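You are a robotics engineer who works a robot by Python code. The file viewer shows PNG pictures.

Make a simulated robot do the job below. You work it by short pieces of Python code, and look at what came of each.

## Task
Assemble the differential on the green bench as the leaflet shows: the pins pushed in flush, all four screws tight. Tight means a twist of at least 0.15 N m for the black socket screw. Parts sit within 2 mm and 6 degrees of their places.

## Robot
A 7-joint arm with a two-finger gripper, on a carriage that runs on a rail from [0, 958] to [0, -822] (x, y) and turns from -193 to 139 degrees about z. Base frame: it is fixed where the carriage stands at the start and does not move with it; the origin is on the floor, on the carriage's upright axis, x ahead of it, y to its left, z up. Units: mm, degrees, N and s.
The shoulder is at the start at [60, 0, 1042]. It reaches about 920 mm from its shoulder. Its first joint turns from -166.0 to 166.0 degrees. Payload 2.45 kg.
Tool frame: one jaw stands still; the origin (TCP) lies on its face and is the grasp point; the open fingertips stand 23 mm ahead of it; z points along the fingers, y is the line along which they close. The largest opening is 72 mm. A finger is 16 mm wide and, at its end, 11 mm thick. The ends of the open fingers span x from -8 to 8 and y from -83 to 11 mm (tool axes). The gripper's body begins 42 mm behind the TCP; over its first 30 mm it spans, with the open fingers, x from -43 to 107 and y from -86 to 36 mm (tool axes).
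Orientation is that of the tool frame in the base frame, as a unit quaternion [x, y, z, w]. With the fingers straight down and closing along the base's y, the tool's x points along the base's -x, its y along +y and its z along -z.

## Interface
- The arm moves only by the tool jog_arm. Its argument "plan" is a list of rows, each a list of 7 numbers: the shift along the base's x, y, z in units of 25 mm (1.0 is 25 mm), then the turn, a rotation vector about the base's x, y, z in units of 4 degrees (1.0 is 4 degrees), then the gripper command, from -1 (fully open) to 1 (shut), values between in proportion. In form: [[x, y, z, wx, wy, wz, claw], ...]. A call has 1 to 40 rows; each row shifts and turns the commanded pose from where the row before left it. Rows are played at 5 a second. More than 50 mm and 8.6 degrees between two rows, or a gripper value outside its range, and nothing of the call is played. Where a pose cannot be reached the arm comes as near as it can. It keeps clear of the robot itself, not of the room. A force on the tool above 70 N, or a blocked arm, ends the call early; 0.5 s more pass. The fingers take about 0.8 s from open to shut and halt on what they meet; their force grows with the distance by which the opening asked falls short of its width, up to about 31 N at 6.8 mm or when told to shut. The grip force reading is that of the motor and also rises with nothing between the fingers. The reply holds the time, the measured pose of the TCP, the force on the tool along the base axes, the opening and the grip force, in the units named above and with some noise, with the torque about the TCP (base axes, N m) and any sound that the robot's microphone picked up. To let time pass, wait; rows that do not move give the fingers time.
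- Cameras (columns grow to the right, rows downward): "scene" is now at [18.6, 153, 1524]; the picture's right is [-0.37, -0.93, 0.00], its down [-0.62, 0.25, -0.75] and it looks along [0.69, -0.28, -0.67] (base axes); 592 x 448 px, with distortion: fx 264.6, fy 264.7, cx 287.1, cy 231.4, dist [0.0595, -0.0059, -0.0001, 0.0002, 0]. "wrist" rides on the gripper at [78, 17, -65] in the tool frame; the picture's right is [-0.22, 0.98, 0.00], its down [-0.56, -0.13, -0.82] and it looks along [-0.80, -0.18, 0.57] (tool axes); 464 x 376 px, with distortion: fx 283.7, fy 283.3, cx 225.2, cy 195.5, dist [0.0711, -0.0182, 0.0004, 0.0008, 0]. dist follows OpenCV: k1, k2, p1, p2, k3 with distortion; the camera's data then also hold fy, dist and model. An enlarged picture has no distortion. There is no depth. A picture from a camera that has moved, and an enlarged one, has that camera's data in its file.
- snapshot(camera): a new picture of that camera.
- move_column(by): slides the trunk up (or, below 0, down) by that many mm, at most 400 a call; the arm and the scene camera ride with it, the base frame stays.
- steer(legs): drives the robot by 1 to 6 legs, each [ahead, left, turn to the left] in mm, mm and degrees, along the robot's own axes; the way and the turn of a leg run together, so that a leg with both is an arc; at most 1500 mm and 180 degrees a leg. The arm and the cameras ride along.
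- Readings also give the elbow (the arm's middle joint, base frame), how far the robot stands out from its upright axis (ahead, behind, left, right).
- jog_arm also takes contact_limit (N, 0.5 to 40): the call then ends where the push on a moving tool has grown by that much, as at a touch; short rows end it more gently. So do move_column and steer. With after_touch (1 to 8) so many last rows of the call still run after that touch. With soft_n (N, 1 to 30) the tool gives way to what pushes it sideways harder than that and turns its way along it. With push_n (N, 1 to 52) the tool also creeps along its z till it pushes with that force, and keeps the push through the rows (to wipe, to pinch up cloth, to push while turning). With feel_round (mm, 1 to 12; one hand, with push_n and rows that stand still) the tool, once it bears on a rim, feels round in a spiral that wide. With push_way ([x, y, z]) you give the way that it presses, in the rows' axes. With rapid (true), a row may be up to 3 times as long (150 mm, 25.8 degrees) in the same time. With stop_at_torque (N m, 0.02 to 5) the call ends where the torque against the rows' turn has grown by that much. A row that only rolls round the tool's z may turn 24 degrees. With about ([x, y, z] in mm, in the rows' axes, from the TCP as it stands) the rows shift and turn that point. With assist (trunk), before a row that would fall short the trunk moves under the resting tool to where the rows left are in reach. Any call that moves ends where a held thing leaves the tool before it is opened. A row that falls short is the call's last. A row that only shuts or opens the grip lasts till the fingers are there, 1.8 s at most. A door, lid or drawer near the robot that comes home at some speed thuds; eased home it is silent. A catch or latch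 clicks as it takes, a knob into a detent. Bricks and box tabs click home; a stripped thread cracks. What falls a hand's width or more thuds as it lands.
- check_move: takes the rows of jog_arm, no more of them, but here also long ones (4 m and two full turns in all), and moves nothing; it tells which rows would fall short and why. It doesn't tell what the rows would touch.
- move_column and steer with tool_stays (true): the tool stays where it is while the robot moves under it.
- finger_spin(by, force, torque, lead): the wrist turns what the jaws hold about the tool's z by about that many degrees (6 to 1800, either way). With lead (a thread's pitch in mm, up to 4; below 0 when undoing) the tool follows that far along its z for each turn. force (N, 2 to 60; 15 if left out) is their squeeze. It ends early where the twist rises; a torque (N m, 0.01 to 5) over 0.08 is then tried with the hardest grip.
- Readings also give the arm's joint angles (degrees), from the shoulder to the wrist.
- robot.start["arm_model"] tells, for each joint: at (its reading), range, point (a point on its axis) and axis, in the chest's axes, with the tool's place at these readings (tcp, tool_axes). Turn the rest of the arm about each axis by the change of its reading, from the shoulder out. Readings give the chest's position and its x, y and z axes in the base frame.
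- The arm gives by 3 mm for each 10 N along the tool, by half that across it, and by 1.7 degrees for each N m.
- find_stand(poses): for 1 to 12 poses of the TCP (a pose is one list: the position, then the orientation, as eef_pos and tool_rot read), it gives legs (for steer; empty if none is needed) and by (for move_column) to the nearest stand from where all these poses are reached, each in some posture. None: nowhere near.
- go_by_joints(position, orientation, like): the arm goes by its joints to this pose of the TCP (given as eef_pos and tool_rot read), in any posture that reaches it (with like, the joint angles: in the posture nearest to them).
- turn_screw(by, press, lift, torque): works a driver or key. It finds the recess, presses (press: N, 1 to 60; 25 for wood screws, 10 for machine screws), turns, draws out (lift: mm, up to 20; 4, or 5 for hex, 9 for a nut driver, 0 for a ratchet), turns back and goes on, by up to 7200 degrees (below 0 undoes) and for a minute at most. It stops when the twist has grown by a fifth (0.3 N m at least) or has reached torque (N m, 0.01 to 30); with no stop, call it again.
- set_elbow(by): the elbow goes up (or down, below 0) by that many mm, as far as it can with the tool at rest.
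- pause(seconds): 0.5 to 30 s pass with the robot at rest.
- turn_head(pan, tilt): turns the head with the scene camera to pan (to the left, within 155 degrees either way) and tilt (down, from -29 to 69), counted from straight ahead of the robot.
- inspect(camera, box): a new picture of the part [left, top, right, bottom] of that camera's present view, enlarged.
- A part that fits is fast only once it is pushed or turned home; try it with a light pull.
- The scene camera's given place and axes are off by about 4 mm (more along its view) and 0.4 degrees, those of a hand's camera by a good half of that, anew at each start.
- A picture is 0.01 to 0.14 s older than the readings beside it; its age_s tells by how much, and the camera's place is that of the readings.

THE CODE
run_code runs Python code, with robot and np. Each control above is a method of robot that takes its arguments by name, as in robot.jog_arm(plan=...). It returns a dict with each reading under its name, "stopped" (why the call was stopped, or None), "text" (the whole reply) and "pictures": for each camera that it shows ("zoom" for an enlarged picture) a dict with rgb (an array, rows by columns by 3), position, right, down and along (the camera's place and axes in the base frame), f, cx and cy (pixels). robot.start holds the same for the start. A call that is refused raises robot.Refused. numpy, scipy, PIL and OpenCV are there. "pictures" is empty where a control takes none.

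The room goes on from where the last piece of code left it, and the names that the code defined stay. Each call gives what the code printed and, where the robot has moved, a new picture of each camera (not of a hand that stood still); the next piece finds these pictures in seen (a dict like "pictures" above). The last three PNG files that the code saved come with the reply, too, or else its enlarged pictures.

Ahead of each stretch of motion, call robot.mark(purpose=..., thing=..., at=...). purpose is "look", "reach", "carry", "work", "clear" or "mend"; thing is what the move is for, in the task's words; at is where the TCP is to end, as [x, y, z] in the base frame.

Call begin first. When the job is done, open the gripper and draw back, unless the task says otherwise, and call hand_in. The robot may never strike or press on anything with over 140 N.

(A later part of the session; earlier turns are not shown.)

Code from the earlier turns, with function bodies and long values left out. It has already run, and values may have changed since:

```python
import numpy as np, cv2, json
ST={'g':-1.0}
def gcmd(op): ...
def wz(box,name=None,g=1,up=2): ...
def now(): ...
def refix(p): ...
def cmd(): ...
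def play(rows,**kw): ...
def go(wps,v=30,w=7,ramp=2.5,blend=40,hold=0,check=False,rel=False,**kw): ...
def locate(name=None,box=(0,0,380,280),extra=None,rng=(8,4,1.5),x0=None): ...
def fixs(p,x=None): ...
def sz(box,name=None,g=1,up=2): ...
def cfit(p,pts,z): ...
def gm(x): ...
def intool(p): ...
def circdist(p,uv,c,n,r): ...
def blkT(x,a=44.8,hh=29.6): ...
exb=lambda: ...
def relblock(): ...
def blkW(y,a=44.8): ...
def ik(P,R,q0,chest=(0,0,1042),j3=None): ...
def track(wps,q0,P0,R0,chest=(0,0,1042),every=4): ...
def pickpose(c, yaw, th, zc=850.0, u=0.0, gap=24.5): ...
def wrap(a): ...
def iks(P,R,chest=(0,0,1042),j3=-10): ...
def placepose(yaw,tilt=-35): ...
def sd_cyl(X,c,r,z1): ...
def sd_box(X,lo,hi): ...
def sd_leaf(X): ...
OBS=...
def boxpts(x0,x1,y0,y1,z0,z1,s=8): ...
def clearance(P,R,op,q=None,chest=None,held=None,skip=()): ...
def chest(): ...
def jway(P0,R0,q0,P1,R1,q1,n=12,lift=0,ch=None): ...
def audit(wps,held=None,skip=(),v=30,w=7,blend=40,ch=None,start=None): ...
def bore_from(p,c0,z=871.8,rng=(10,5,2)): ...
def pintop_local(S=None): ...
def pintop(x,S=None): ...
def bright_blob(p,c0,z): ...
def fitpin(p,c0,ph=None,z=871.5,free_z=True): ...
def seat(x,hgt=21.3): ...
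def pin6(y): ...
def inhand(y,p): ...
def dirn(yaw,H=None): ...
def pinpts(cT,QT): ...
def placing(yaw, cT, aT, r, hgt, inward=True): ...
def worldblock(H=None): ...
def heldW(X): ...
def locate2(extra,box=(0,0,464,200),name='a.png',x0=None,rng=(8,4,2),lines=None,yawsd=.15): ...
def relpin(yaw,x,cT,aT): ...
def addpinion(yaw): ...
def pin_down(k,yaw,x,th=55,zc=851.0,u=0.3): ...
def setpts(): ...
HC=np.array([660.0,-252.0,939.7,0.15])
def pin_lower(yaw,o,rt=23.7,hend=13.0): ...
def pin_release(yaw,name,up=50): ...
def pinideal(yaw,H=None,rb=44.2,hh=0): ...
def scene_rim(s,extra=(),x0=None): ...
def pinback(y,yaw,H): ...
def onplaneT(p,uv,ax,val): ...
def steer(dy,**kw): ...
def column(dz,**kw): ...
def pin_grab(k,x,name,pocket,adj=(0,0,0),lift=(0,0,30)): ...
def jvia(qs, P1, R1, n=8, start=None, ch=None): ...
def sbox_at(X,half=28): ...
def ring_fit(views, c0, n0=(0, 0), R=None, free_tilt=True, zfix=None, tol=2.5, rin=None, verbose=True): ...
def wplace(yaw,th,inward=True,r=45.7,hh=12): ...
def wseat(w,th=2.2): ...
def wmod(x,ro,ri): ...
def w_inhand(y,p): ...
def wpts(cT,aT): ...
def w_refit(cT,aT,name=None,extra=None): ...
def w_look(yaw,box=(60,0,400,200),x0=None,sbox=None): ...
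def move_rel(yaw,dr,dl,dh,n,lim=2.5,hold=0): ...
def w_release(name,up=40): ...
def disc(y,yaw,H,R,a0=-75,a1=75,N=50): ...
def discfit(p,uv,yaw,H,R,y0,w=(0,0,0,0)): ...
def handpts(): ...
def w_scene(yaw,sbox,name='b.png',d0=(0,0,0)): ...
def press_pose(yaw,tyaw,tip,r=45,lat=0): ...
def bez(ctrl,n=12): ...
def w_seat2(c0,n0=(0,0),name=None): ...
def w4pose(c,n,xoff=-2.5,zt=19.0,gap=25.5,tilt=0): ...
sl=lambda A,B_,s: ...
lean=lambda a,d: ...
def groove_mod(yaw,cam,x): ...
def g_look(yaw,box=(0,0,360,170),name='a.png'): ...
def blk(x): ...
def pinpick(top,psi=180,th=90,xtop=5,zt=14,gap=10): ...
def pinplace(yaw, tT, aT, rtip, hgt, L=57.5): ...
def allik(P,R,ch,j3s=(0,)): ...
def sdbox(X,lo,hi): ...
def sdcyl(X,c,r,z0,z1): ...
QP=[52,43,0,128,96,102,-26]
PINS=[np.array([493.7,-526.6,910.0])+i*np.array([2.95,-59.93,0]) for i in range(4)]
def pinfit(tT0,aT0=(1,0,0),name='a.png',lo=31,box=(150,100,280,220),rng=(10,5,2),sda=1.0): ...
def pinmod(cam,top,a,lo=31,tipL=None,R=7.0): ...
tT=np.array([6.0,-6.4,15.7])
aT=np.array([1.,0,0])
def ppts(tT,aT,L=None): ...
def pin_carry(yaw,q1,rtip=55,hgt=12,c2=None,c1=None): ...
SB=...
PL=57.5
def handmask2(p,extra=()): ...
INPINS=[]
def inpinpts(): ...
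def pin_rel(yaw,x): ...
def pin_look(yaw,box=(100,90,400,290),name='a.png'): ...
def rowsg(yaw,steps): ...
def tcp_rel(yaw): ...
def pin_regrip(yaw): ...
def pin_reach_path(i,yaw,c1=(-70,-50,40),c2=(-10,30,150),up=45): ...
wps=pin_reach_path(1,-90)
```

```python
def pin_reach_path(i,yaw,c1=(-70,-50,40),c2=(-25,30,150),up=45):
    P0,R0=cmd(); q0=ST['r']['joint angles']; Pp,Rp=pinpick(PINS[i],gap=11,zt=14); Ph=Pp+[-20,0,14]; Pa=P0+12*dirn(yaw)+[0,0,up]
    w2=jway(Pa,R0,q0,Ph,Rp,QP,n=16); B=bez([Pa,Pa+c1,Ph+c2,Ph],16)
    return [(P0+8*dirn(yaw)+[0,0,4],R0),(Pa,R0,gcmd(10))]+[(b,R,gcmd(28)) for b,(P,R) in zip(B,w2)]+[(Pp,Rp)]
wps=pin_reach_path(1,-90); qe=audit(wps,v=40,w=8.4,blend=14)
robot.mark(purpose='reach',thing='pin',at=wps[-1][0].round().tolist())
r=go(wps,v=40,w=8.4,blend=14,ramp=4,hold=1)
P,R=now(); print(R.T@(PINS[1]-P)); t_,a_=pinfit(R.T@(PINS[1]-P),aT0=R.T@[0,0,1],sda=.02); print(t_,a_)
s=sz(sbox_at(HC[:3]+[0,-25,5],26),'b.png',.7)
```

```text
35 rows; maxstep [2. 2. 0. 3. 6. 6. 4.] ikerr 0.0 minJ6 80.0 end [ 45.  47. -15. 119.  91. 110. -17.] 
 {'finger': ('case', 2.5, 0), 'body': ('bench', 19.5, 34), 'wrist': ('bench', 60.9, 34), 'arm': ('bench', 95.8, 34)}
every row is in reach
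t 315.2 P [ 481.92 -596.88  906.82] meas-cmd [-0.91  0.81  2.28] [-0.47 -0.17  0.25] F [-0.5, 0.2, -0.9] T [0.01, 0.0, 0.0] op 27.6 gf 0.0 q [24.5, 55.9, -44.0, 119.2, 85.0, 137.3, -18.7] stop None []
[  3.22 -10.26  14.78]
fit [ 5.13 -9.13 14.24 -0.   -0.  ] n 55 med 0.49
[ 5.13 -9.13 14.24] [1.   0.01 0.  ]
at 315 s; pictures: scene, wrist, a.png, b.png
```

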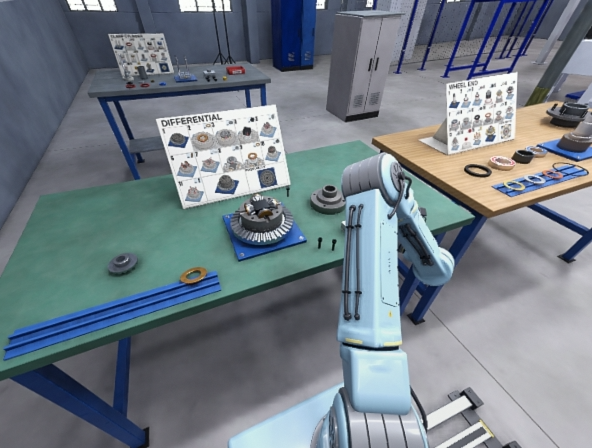

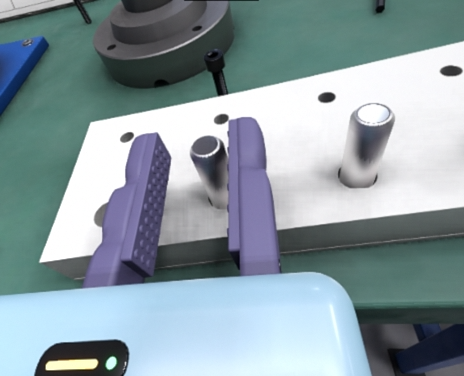

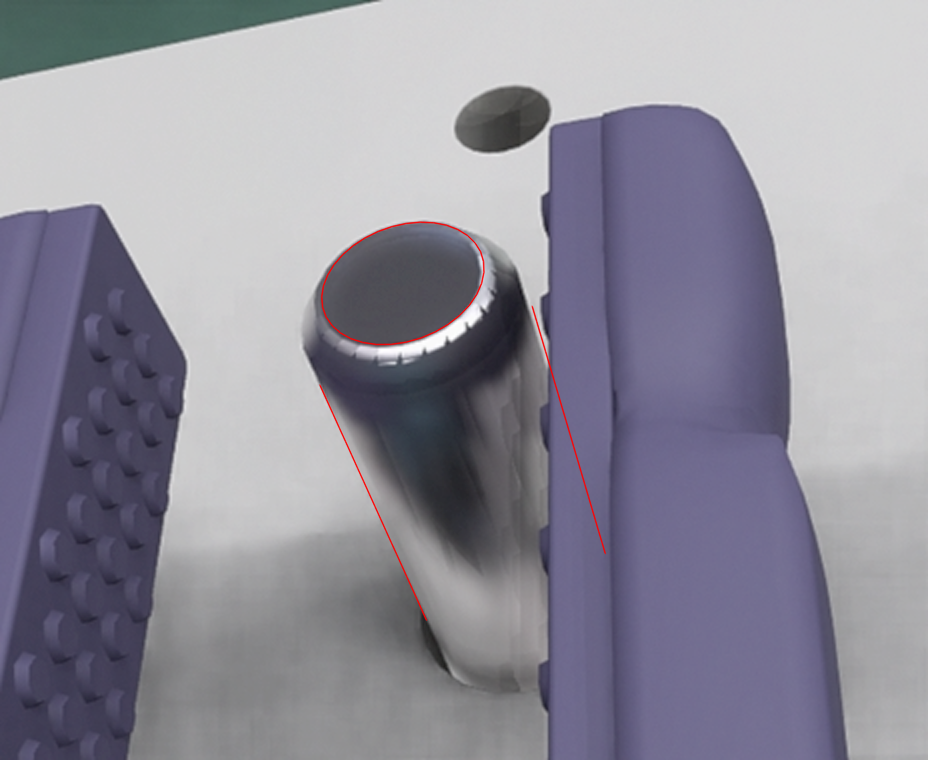

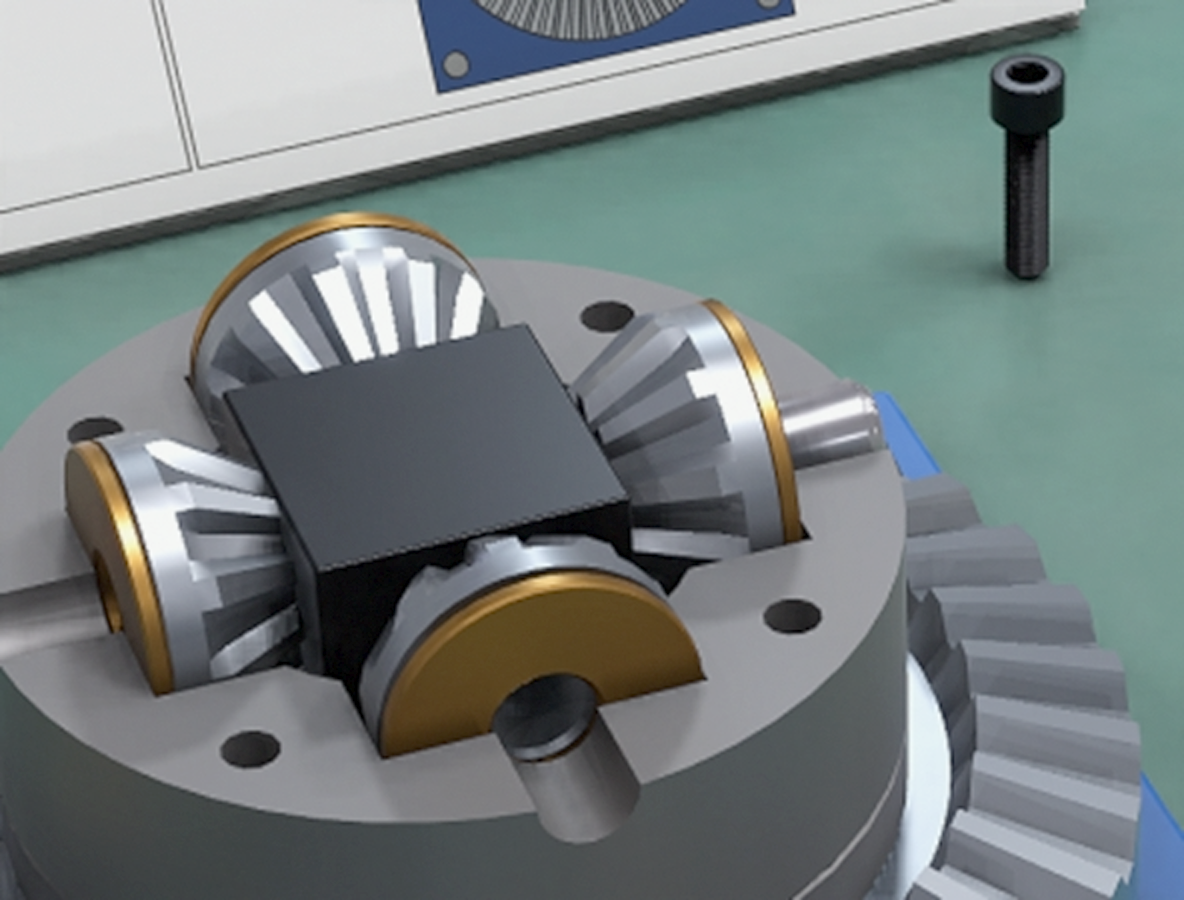

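```python
def pin_close(t_):
    global tT,aT
    dy=-t_[1]-7.1; R=now()[1]
    r=play([[0,dy/25/3,0,0,0,0,gcmd(o)] for o in (24,21,18)]+[[0,0,0,0,0,0,g] for g in(gcmd(15),gcmd(11),1,1)])
    t,a=pinfit(t_+[0,dy+.6,0],aT0=R.T@[0,0,1],sda=.05); print(t,a)
    cam=np.array([78,17,-65.]); v=t-cam; t=cam+v*(-6.85-17)/v[1]; tT=np.array([t[0],-6.4,t[2]]); aT=np.array([1.,0,0]); print('tT',tT); return r
r=pin_close(t_)
wps=pin_carry(180,[2,26,0,100,-17,62,-19],c2=np.array([-50,-50,60]))
qe=audit(wps,held=ppts(tT,aT),skip=('p1','holder'),v=40,w=8.4,blend=14)
```

```text
t 317.0 P [ 482.15 -594.61  905.71] meas-cmd [-0.45  0.97  0.46] [ 0.03 -0.36  0.2 ] F [0.7, 0.3, -0.3] T [0.04, 0.02, 0.03] op 12.8 gf 31.1 q [24.4, 55.9, -43.6, 119.6, 85.1, 137.5, -18.8] stop None ['mean force: [0.13, -0.1, -0.34]']
fit [ 5.84 -6.55 14.5  -0.01 -0.  ] n 31 med 0.35
[ 5.84 -6.55 14.5 ] [1.   0.01 0.  ]
tT [ 4.92 -6.4  15.52]
27 rows; maxstep [4. 4. 0. 3. 8. 5. 4.] ikerr 0.0 minJ6 69.0 end [-29.  31. -44. 100.   5.  69. -43.] 
 {'finger': ('p2', 31.5, 0), 'body': ('bench', 25.3, 0), 'wrist': ('bench', 65.3, 0), 'arm': ('bench', 98.9, 0), 'held': ('case', 6.0, 26)}
every row is in reach
at 317 s; pictures: scene, wrist, a.png
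```

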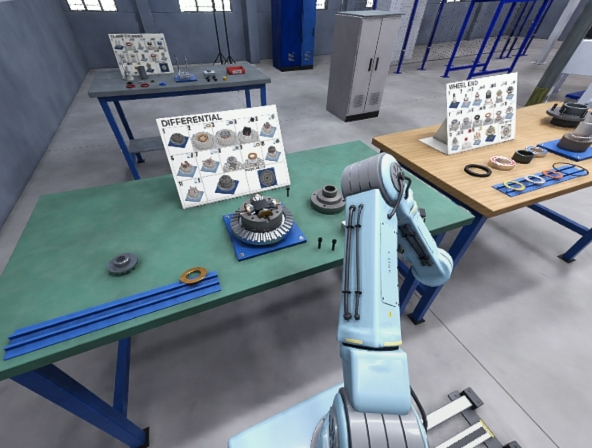

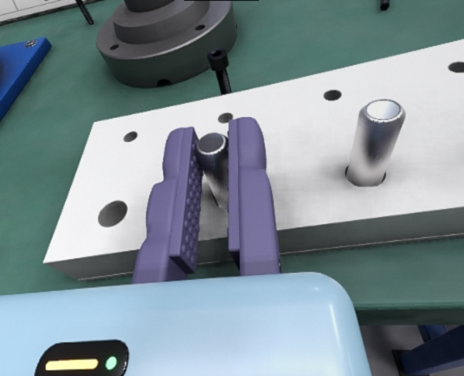

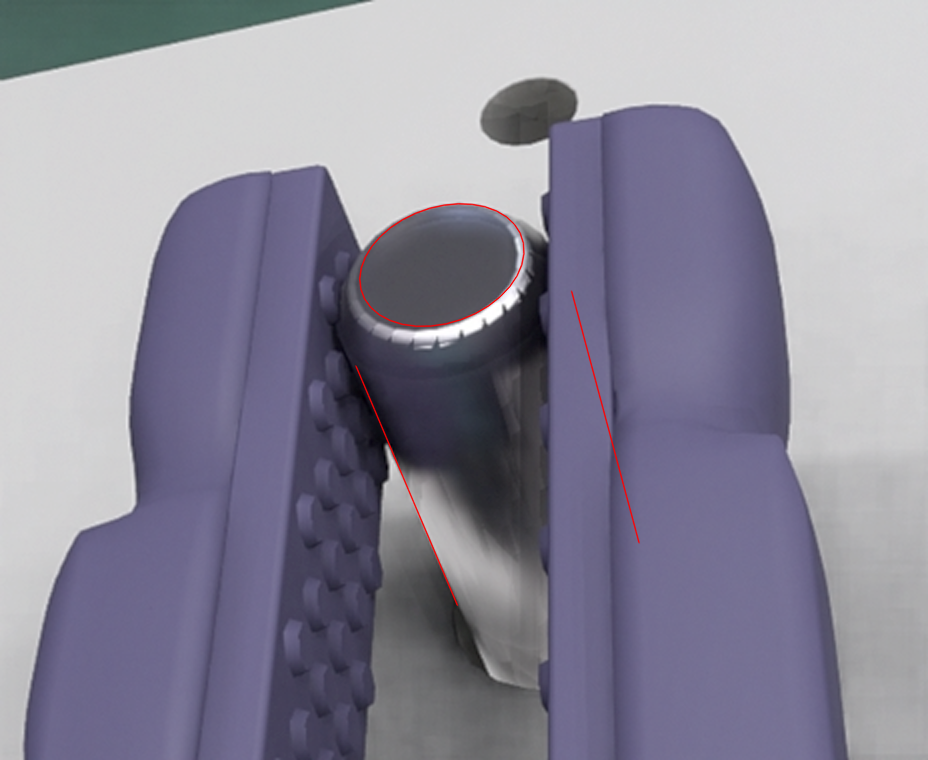

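```python
def pin_go(yaw,wps):
    robot.mark(purpose='carry',thing='pin',at=pinplace(yaw,tT,aT,23,0,PL)[0].round().tolist())
    r=play([[0,0,d/25,0,0,0,1] for d in (2,4,6,7,7)],contact_limit=12)
    if not r['stopped']:
        wps[0]=(cmd()[0]+[0,0,8],wps[0][1]); r=go(wps,v=40,w=8.4,blend=14,hold=2)
        return pin_look(yaw)
o=pin_go(180,wps)
```

```text
t 318.6 P [ 482.23 -594.52  931.39] meas-cmd [-0.27  0.89 -0.02] [ 0.01 -0.21  0.21] F [-0.8, 1.2, -0.8] T [-0.02, 0.04, -0.02] op 12.8 gf 30.6 q [22.8, 53.2, -46.2, 120.0, 85.6, 135.4, -14.9] stop None []
t 324.2 P [ 553.86 -245.26  967.15] meas-cmd [ 1.81  0.77 -0.09] [-0.04  0.21 -0.29] F [0.8, -0.2, -0.2] T [0.01, 0.0, -0.04] op 12.8 gf 31.6 q [-23.4, 28.9, -35.6, 99.6, 0.6, 68.0, -37.5] stop None ['mean force: [-0.06, -0.08, -1.02]']
fit [ 658.04 -252.43  940.75    0.15] n 17 med 0.04
tip r 51.68 lat -0.77 h 10.7 pitch/yaw [ 0.21 -0.29] outer end r 109.2
by pose tip r 53.64 lat -0.34 h 11.74 pitch/yaw [ 0.21 -0.29] outer end r 111.1
at 324 s; pictures: scene, wrist, a.png
```

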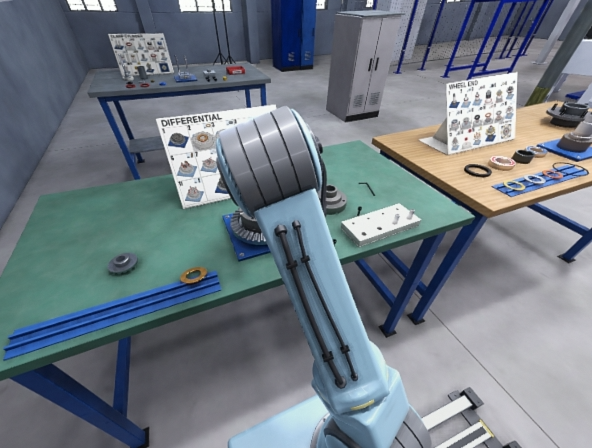

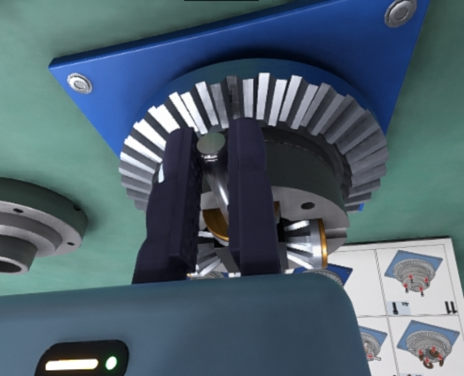

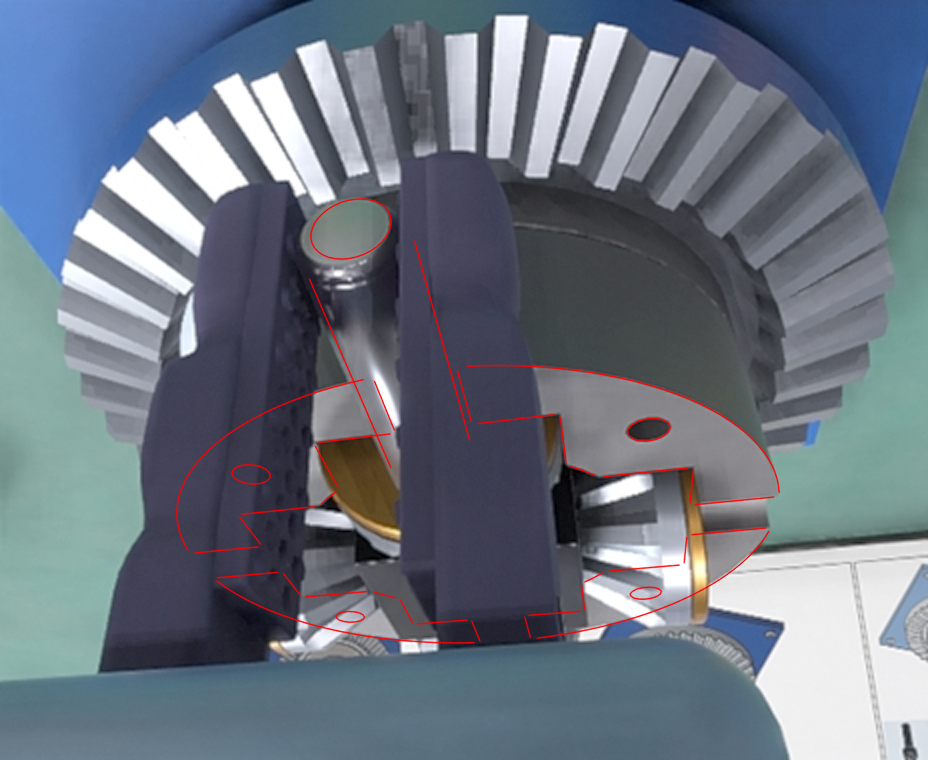

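```python
def pin_insert(yaw,o):
    r=play(move_rel(yaw,51.5-o[0],-o[1]*.85,-(o[2]-2.5),3)+move_rel(yaw,0,0,-4.5,7),contact_limit=2)
    o=pin_look(yaw,name='b.png'); op=pin_rel(yaw,HC); o=.6*o+.4*op
    if abs(o[1])<1.2 and -2.6<o[2]<.8:
        trav=o[0]+PL-(tT[0]+8)-66.5
        r=play(move_rel(yaw,-12,0,0.4,8)+move_rel(yaw,-(trav-12),0,0,7),contact_limit=10)
        o=pin_look(yaw,box=(100,90,420,330)); return r,o
    return None,o
r,o=pin_insert(180,o)
```

```text
t 326.4 P [ 553.01 -245.7   955.04] meas-cmd [0.19 0.9  0.66] [ 0.    0.31 -0.17] F [0.9, 0.1, -1.2] T [0.0, 0.05, -0.01] op 12.8 gf 30.7 q [-23.0, 29.6, -35.1, 100.8, 2.0, 65.9, -37.5] stop None []
fit [ 658.6  -251.79  939.71    0.15] n 15 med 0.02
tip r 53.11 lat 0.23 h -0.51 pitch/yaw [ 0.34 -0.22] outer end r 110.6
by pose tip r 54.51 lat 0.02 h -0.5 pitch/yaw [ 0.34 -0.22] outer end r 112.0
tip r 54.51 lat 0.02 h -0.5 pitch/yaw [ 0.34 -0.22] outer end r 112.0
t 328.9 P [ 564.22 -245.34  956.53] meas-cmd [-20.41   0.86   1.52] [-0.16  0.02  0.04] F [0.1, 0.4, -0.8] T [-0.01, 0.05, 0.01] op 12.8 gf 30.2 q [-22.5, 30.7, -34.9, 98.6, 1.8, 67.2, -37.9] stop stopped in row 10: the force on the tool changed by as much as was asked; the commanded pose now lies on the row's line, as far along as the tool got []
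fit [ 660.24 -251.75  940.08    0.15] n 13 med 0.07
tip r 43.45 lat -0.19 h 0.85 pitch/yaw [ 0.1  -0.03] outer end r 101.0
by pose tip r 43.21 lat -0.44 h 1.24 pitch/yaw [ 0.1  -0.03] outer end r 100.7
at 329 s; pictures: scene, wrist, b.png, a.png
```

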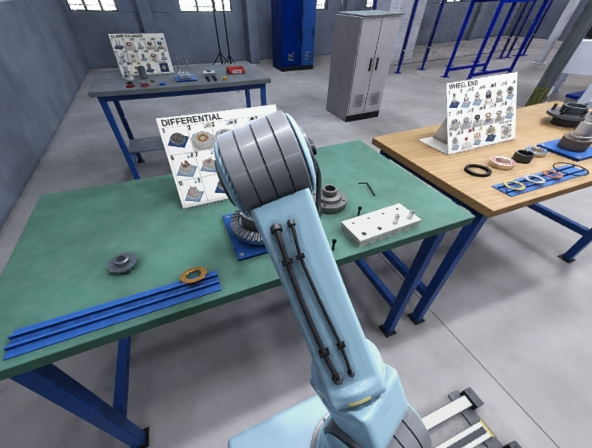

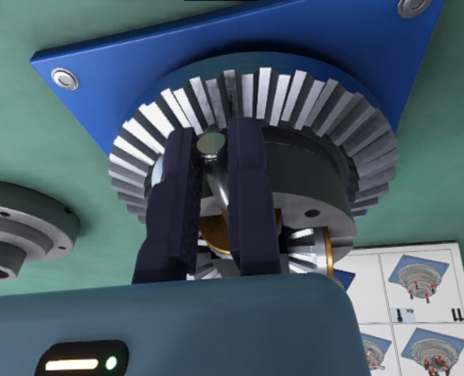

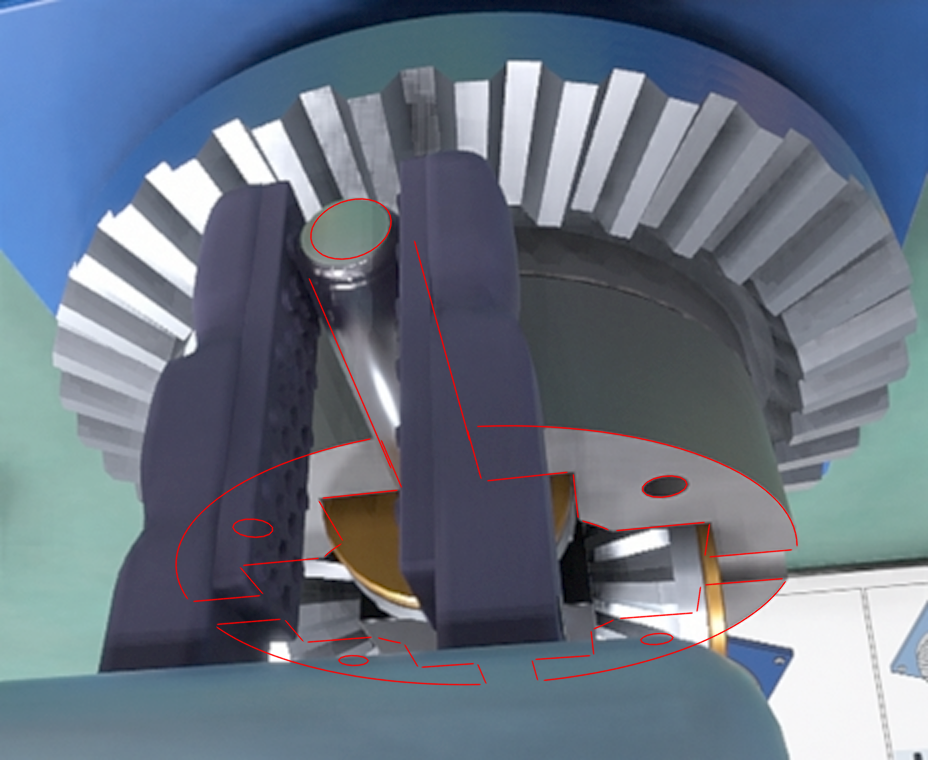

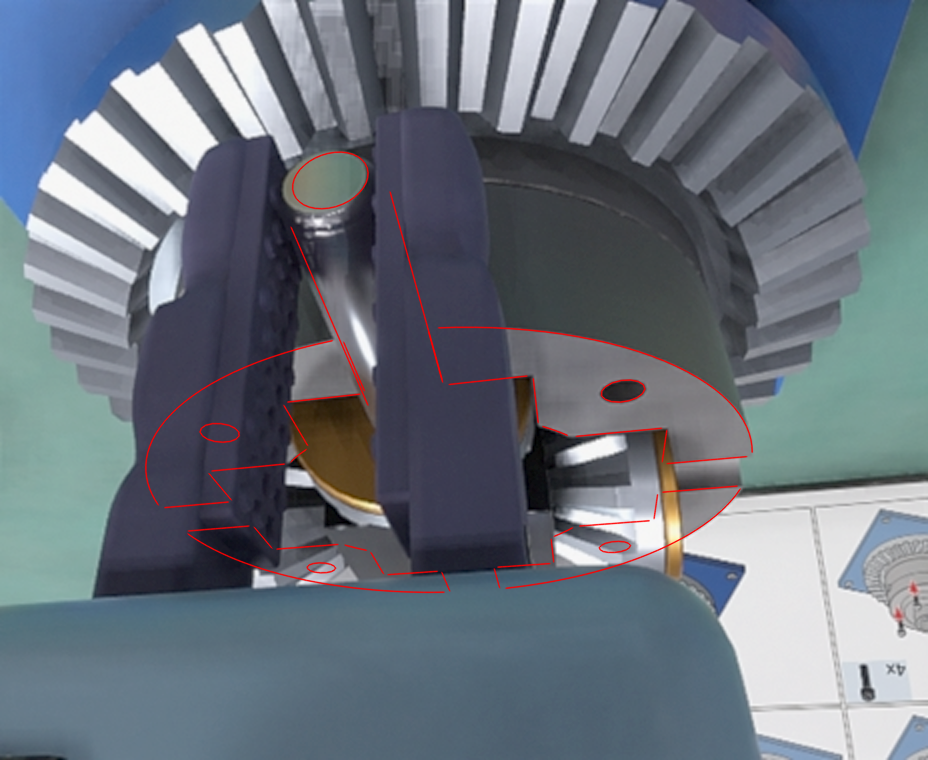

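```python
r=play(move_rel(180,0.8,0.2,-3.0,5),contact_limit=2)
o=pin_look(180,box=(100,90,420,330),name='b.png'); o=.6*o+.4*pin_rel(180,HC)
trav=o[0]+PL-(tT[0]+8)-66.5
r=play(move_rel(180,-6,0,0,5)+move_rel(180,-(trav-6),0,0,7),contact_limit=10)
o=pin_look(180,box=(100,90,420,330))
```

```text
t 330.1 P [ 562.79 -245.29  952.94] meas-cmd [-0.79  0.31 -0.74] [-0.03 -0.07 -0.02] F [0.1, -1.5, -1.4] T [-0.01, 0.02, -0.05] op 12.8 gf 30.4 q [-22.6, 30.7, -34.9, 99.0, 2.1, 66.5, -37.8] stop None []
fit [ 658.6  -252.05  939.54    0.15] n 14 med 0.04
tip r 43.22 lat -0.51 h -2.12 pitch/yaw [ 0.02 -0.05] outer end r 100.7
by pose tip r 44.62 lat -0.46 h -2.28 pitch/yaw [ 0.02 -0.05] outer end r 102.1
tip r 44.62 lat -0.46 h -2.28 pitch/yaw [ 0.02 -0.05] outer end r 102.1
t 332.8 P [ 583.98 -245.67  953.53] meas-cmd [-1.48 -0.29  0.15] [-0.02  0.05  0.08] F [-1.8, 1.2, 2.3] T [-0.02, 0.04, -0.02] op 12.8 gf 31.1 q [-20.9, 33.4, -34.0, 94.1, 1.7, 69.4, -38.5] stop None []
fit [ 659.27 -251.79  939.99    0.15] n 38 med 0.05
tip r 22.73 lat 0.09 h -2.08 pitch/yaw [0.14 0.05] outer end r 80.2
by pose tip r 23.46 lat -0.12 h -1.79 pitch/yaw [0.14 0.05] outer end r 81.0
at 333 s; pictures: scene, wrist, b.png, a.png
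```

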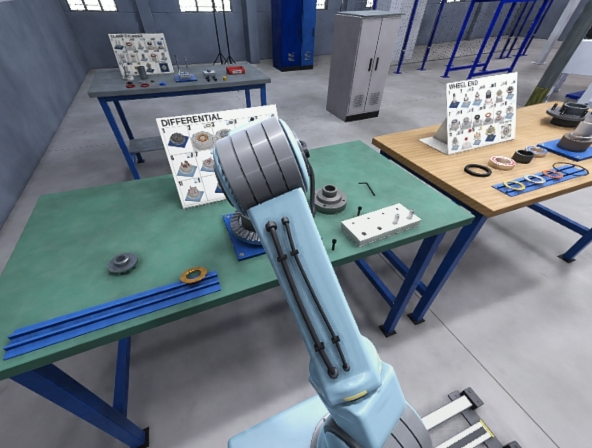

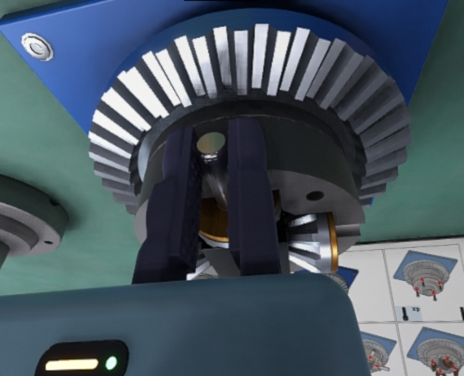

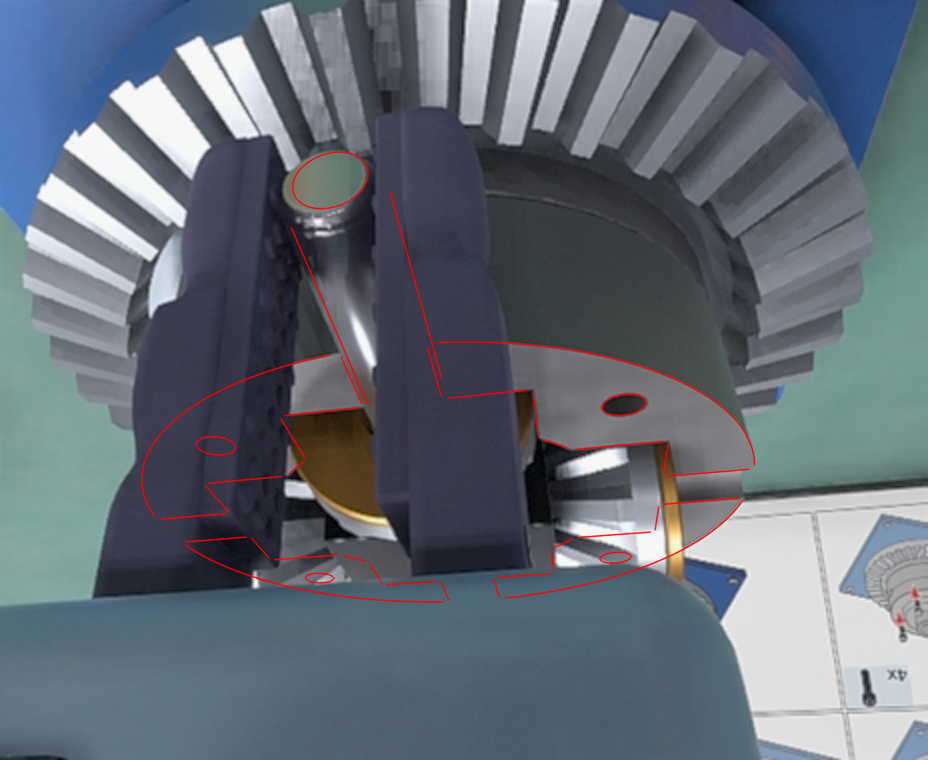

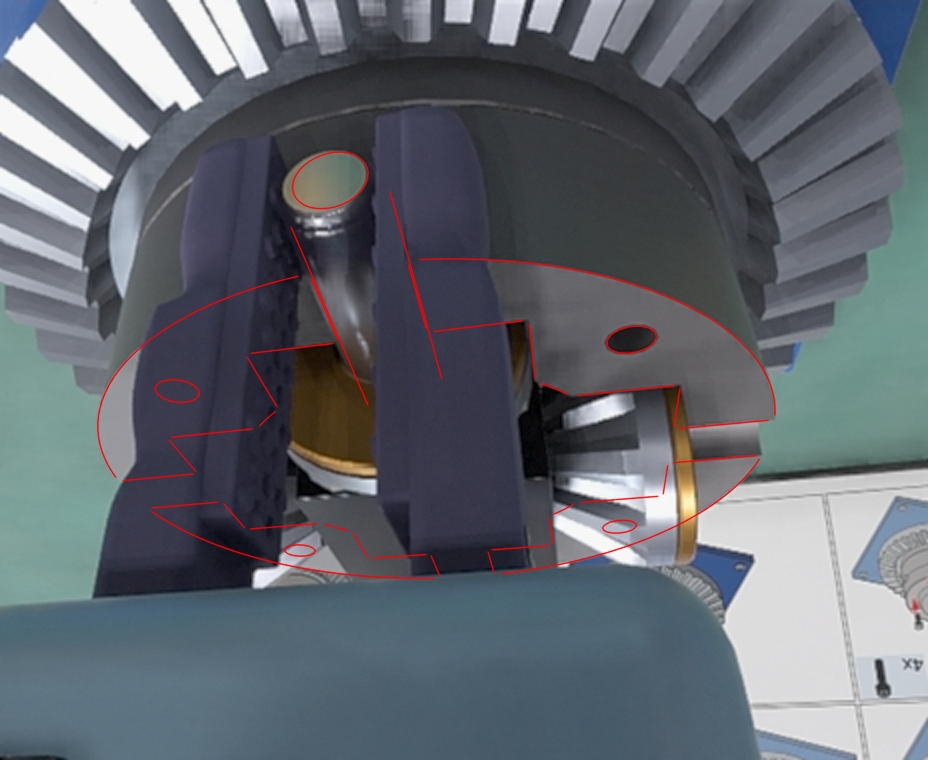

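```python
def pin_flush(yaw,lim=12):
    o=pin_regrip(yaw)
    r=play(move_rel(yaw,-(o[0]-77),-o[1]*.6,11.5-o[2],8)+move_rel(yaw,-7,0,0,7),contact_limit=lim)
    return r,tcp_rel(yaw)
r,o=pin_flush(180); p=wz([100,90,420,330],'a.png',.7)
```

```text
t 333.3 P [ 584.96 -245.11  952.63] meas-cmd [ 0.02  0.47 -1.01] [0.04 0.03 0.11] F [0.3, 1.6, 0.7] T [0.03, -0.02, 0.01] op 18.8 gf 0.1 q [-20.8, 33.6, -33.9, 94.0, 1.9, 69.3, -38.6] stop None ['mean force: [-0.6, 1.63, 1.54]']
tcp r,lat,h [75.02 -7.09 12.93]
t 335.0 P [ 565.29 -253.12  949.46] meas-cmd [-0.84 -0.71 -1.04] [0.04 0.05 0.05] F [-0.1, -0.5, 0.4] T [-0.01, 0.02, 0.01] op 0.2 gf 22.9 q [-21.0, 31.2, -34.1, 98.6, 2.2, 66.3, -38.5] stop None []
tcp r,lat,h [94.71  0.87  9.76]
t 338.7 P [ 585.77 -251.9   951.27] meas-cmd [-4.78  0.17 -0.61] [ 0.02  0.31 -0.07] F [-2.6, 0.7, 0.0] T [0.03, 0.03, 0.0] op 0.2 gf 22.2 q [-19.7, 33.9, -33.2, 93.4, 1.4, 69.7, -38.8] stop stopped in row 15: the force on the tool changed by as much as was asked; the commanded pose now lies on the row's line, as far along as the tool got []
tcp r,lat,h [74.23 -0.3  11.57]
at 339 s; pictures: scene, wrist, a.png
```

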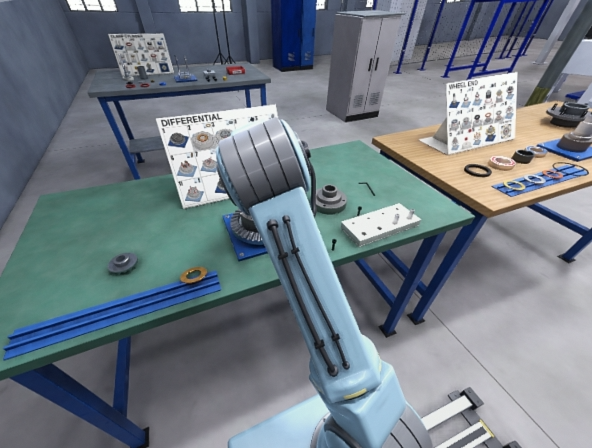

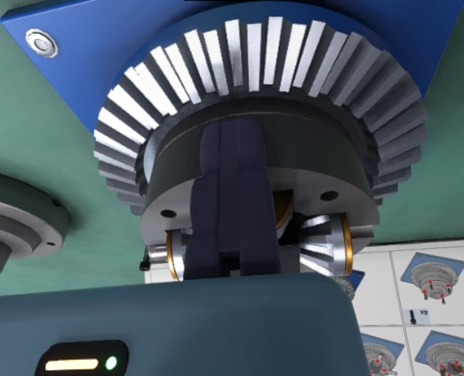

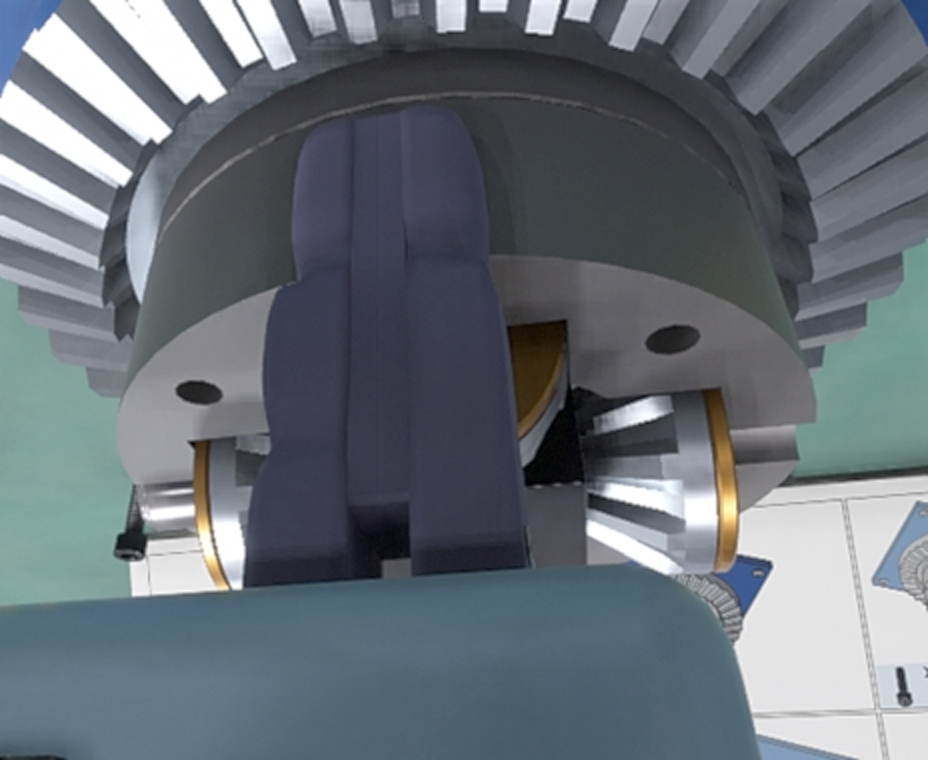

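```python
OBS.pop('p1'); INPINS.append(180)
wps=pin_reach_path(2,180,c1=(-30,-80,40)); qe=audit(wps,v=40,w=8.4,blend=14)
```

```text
27 rows; maxstep [4. 3. 0. 3. 8. 6. 2.] ikerr 0.0 minJ6 69.0 end [ 37.  54. -33. 109.  88. 122.  -9.] 
 {'finger': ('p2', 4.0, 26), 'body': ('bench', 17.3, 26), 'wrist': ('bench', 58.4, 26), 'arm': ('bench', 93.1, 26)}
every row is in reach
at 339 s; pictures: scene, wrist
```

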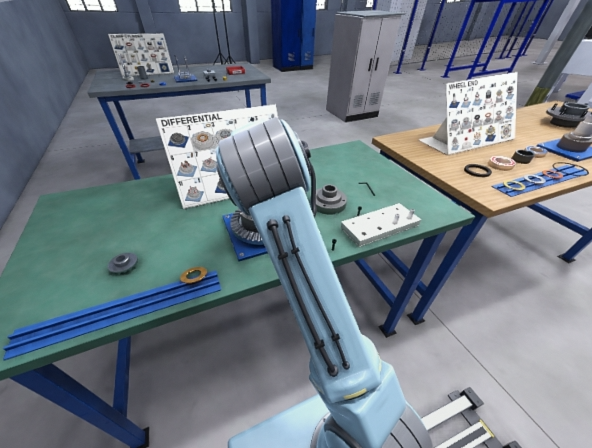

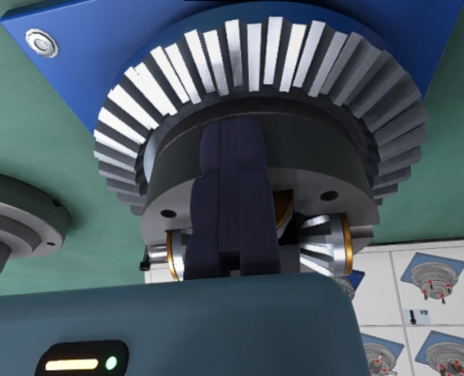

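```python
robot.mark(purpose='reach',thing='pin',at=wps[-1][0].round().tolist())
r=go(wps,v=38,w=8.4,blend=14,ramp=4,hold=1)
P,R=now(); print(R.T@(PINS[2]-P)); t_,a_=pinfit(R.T@(PINS[2]-P),aT0=R.T@[0,0,1],sda=.02); print(t_,a_)
s=sz(sbox_at(HC[:3]+[0,-5,0],28),'b.png',.7)
```

```text
t 344.7 P [ 486.12 -657.13  904.17] meas-cmd [ 0.65  0.42 -1.04] [-0.3   0.68  0.13] F [-0.3, 0.1, 0.0] T [-0.02, 0.01, 0.0] op 28.5 gf 0.0 q [27.4, 61.1, -48.5, 108.3, 87.4, 136.2, -9.1] stop None []
[  6.05 -10.61  13.43]
fit [ 6.61 -9.77 13.09 -0.   -0.  ] n 54 med 0.55
[ 6.61 -9.77 13.09] [ 1.    0.01 -0.01]
at 345 s; pictures: scene, wrist, a.png, b.png
```

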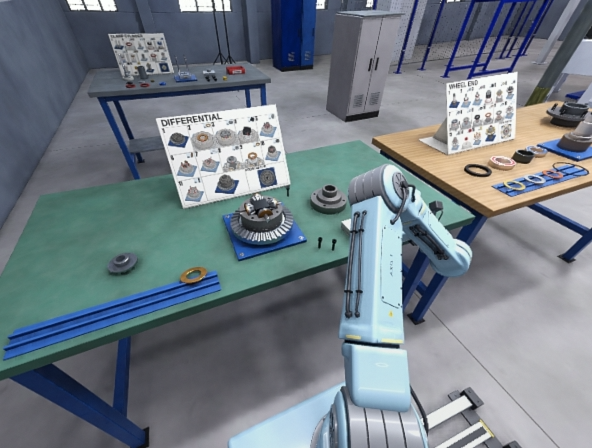

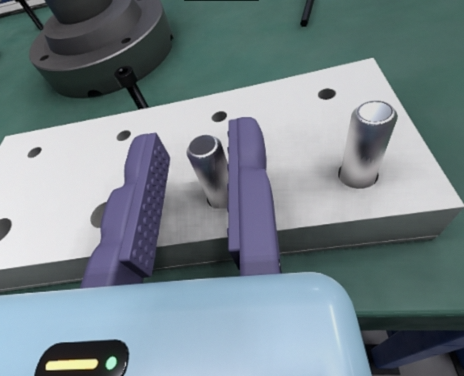

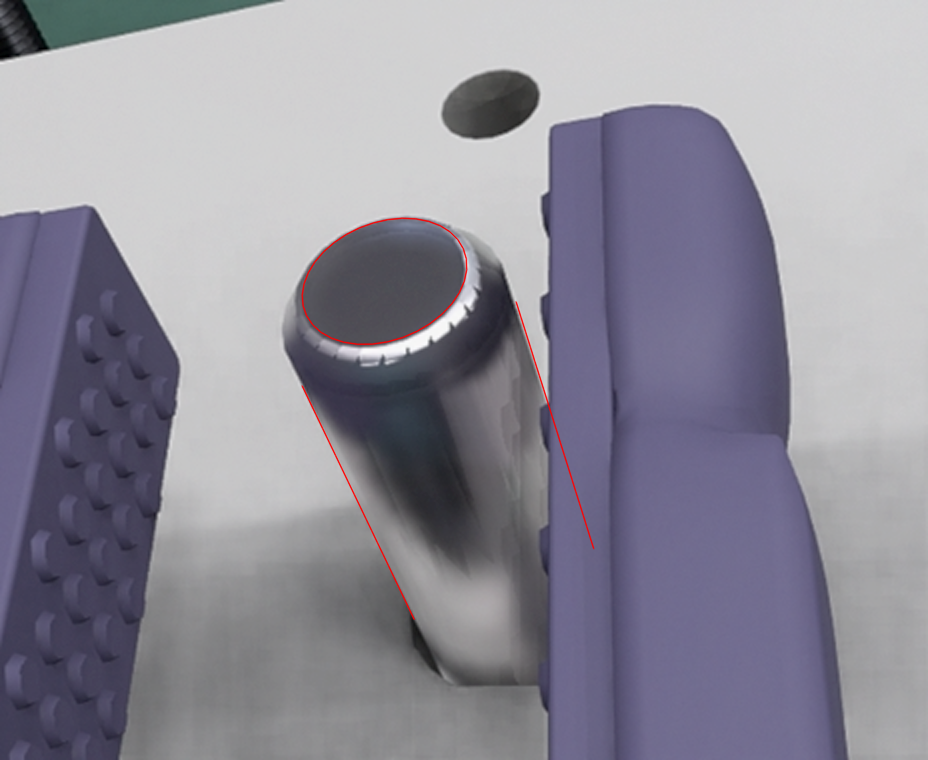

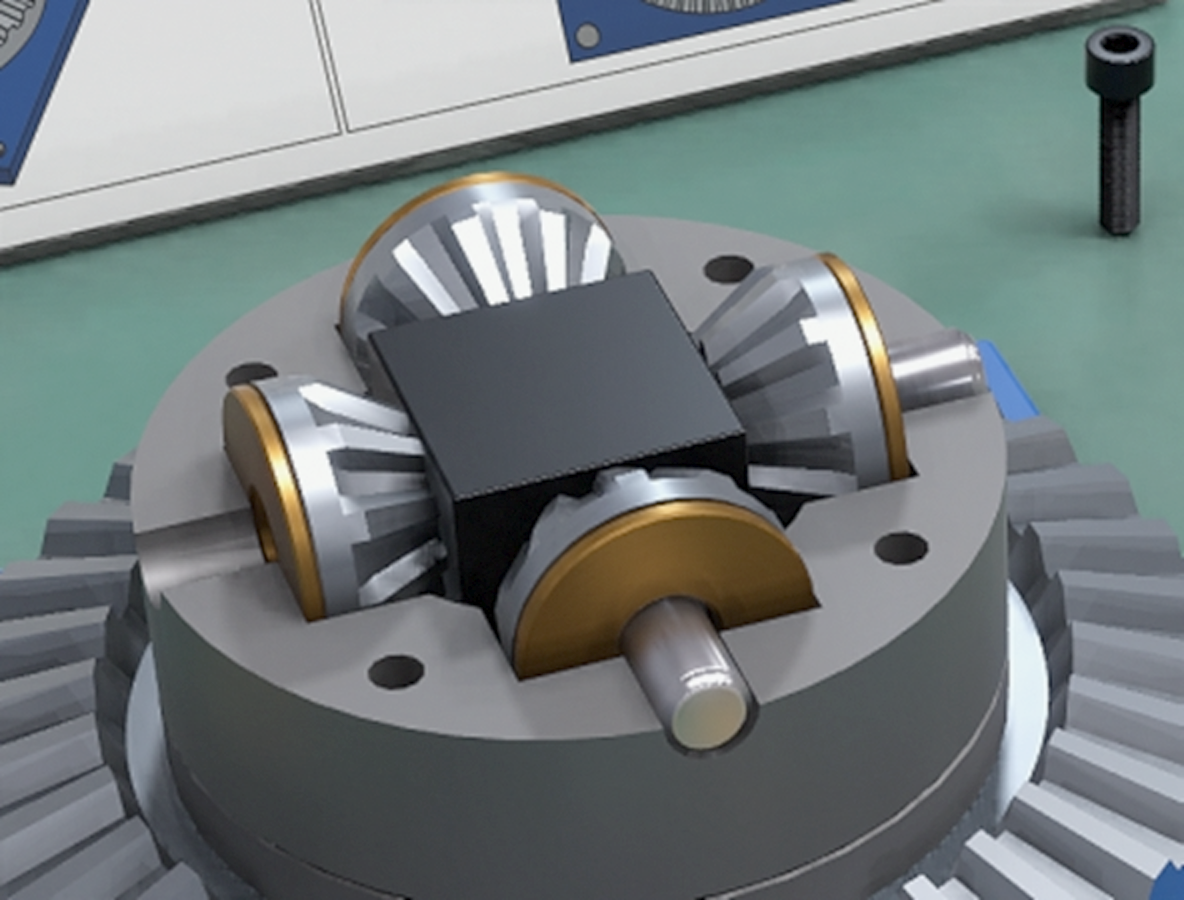

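```python
r=pin_close(t_); tT=tT+[0.9,0,-1.1]
wps=pin_carry(90,[-7,42,0,71,-23,79,75],c2=np.array([-90,-40,90]))
qe=audit(wps,held=ppts(tT,aT),skip=('p2','holder'),v=40,w=8.4,blend=14)
```

```text
t 346.7 P [ 485.3  -654.4   906.18] meas-cmd [-0.5   0.4   1.67] [0.22 0.38 0.15] F [-0.2, 0.2, 0.5] T [0.04, -0.01, -0.01] op 12.6 gf 30.6 q [27.3, 60.7, -48.3, 108.9, 87.2, 136.3, -9.1] stop None ['mean force: [-0.31, -0.02, 0.05]']
fit [ 6.07 -6.49 12.97 -0.01 -0.  ] n 31 med 0.27
[ 6.07 -6.49 12.97] [ 1.    0.01 -0.01]
tT [ 4.97 -6.4  14.16]
22 rows; maxstep [5. 4. 0. 4. 9. 5. 4.] ikerr 0.0 minJ6 90.0 end [-32.  49. -48.  70.   9.  90.  49.] 
 {'finger': ('p3', 32.1, 0), 'body': ('bench', 23.5, 0), 'wrist': ('bench', 62.7, 0), 'arm': ('bench', 96.2, 0), 'held': ('case', 6.0, 21)}
every row is in reach
at 347 s; pictures: scene, wrist, a.png
```

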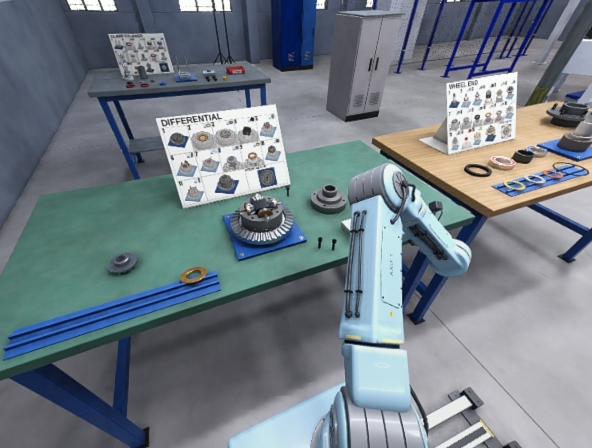

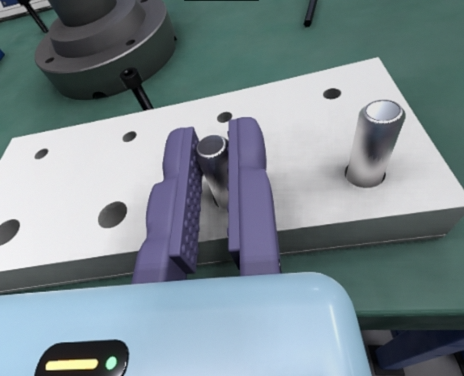

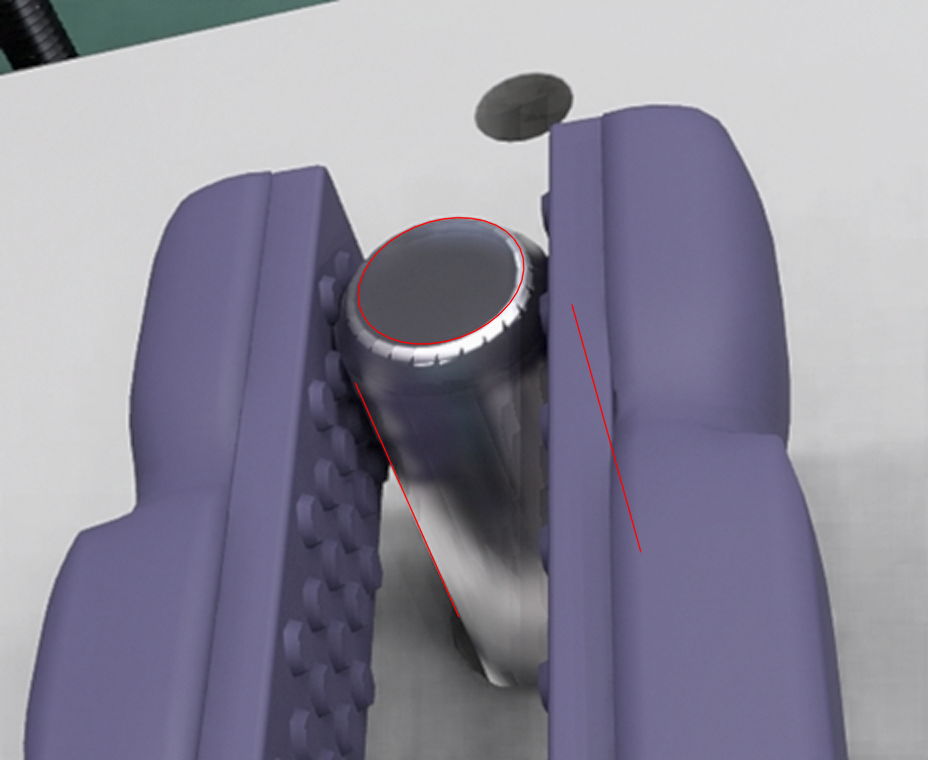

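```python
def wpclear(wps,held,skip=()):
    return [min(v[1] for v in clearance(a[0],a[1],13,held=held,skip=skip).values()) for a in wps]
c=wpclear(wps,ppts(tT,aT),('p2','holder')); print(c)
if min(c[2:-2])>20: o=pin_go(90,wps); s=sz(sbox_at(HC[:3]+[0,50,0],30),'b.png',.7)
```

```text
[31.4, 44.3, 56.2, 78.3, 97.6, 110.1, 120.7, 105.4, 97.1, 99.6, 102.3, 81.4, 56.5, 46.4, 31.8, 34.1, 18.7, 13.8, 6.0]
at 347 s; pictures: none, as the robot has not moved
```

```python
o=pin_go(90,wps); SB=sbox_at(HC[:3]+[0,50,0],30); s=sz(SB,'b.png',.7)
```

```text
t 348.4 P [ 485.71 -655.08  930.49] meas-cmd [ 0.11 -0.52 -0.76] [0.2  0.39 0.06] F [0.1, -0.9, -1.2] T [0.02, 0.02, 0.02] op 12.6 gf 31.5 q [25.6, 58.6, -51.1, 109.3, 87.2, 135.5, -5.8] stop None []
t 353.1 P [ 666.48 -145.16  965.31] meas-cmd [0.45 0.25 0.7 ] [-0.4  -0.17  0.06] F [0.3, -0.4, -0.2] T [0.01, -0.04, 0.0] op 12.6 gf 31.3 q [-37.6, 56.6, -67.0, 69.9, 19.7, 99.9, 36.4] stop None ['mean force: [0.11, -0.46, -0.71]']
fit [ 659.48 -251.55  940.06    0.15] n 33 med 0.07
tip r 54.66 lat -0.97 h 12.53 pitch/yaw [-0.4   0.05] outer end r 112.2
by pose tip r 55.1 lat -0.45 h 12.9 pitch/yaw [-0.4   0.05] outer end r 112.6
at 353 s; pictures: scene, wrist, a.png, b.png
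```

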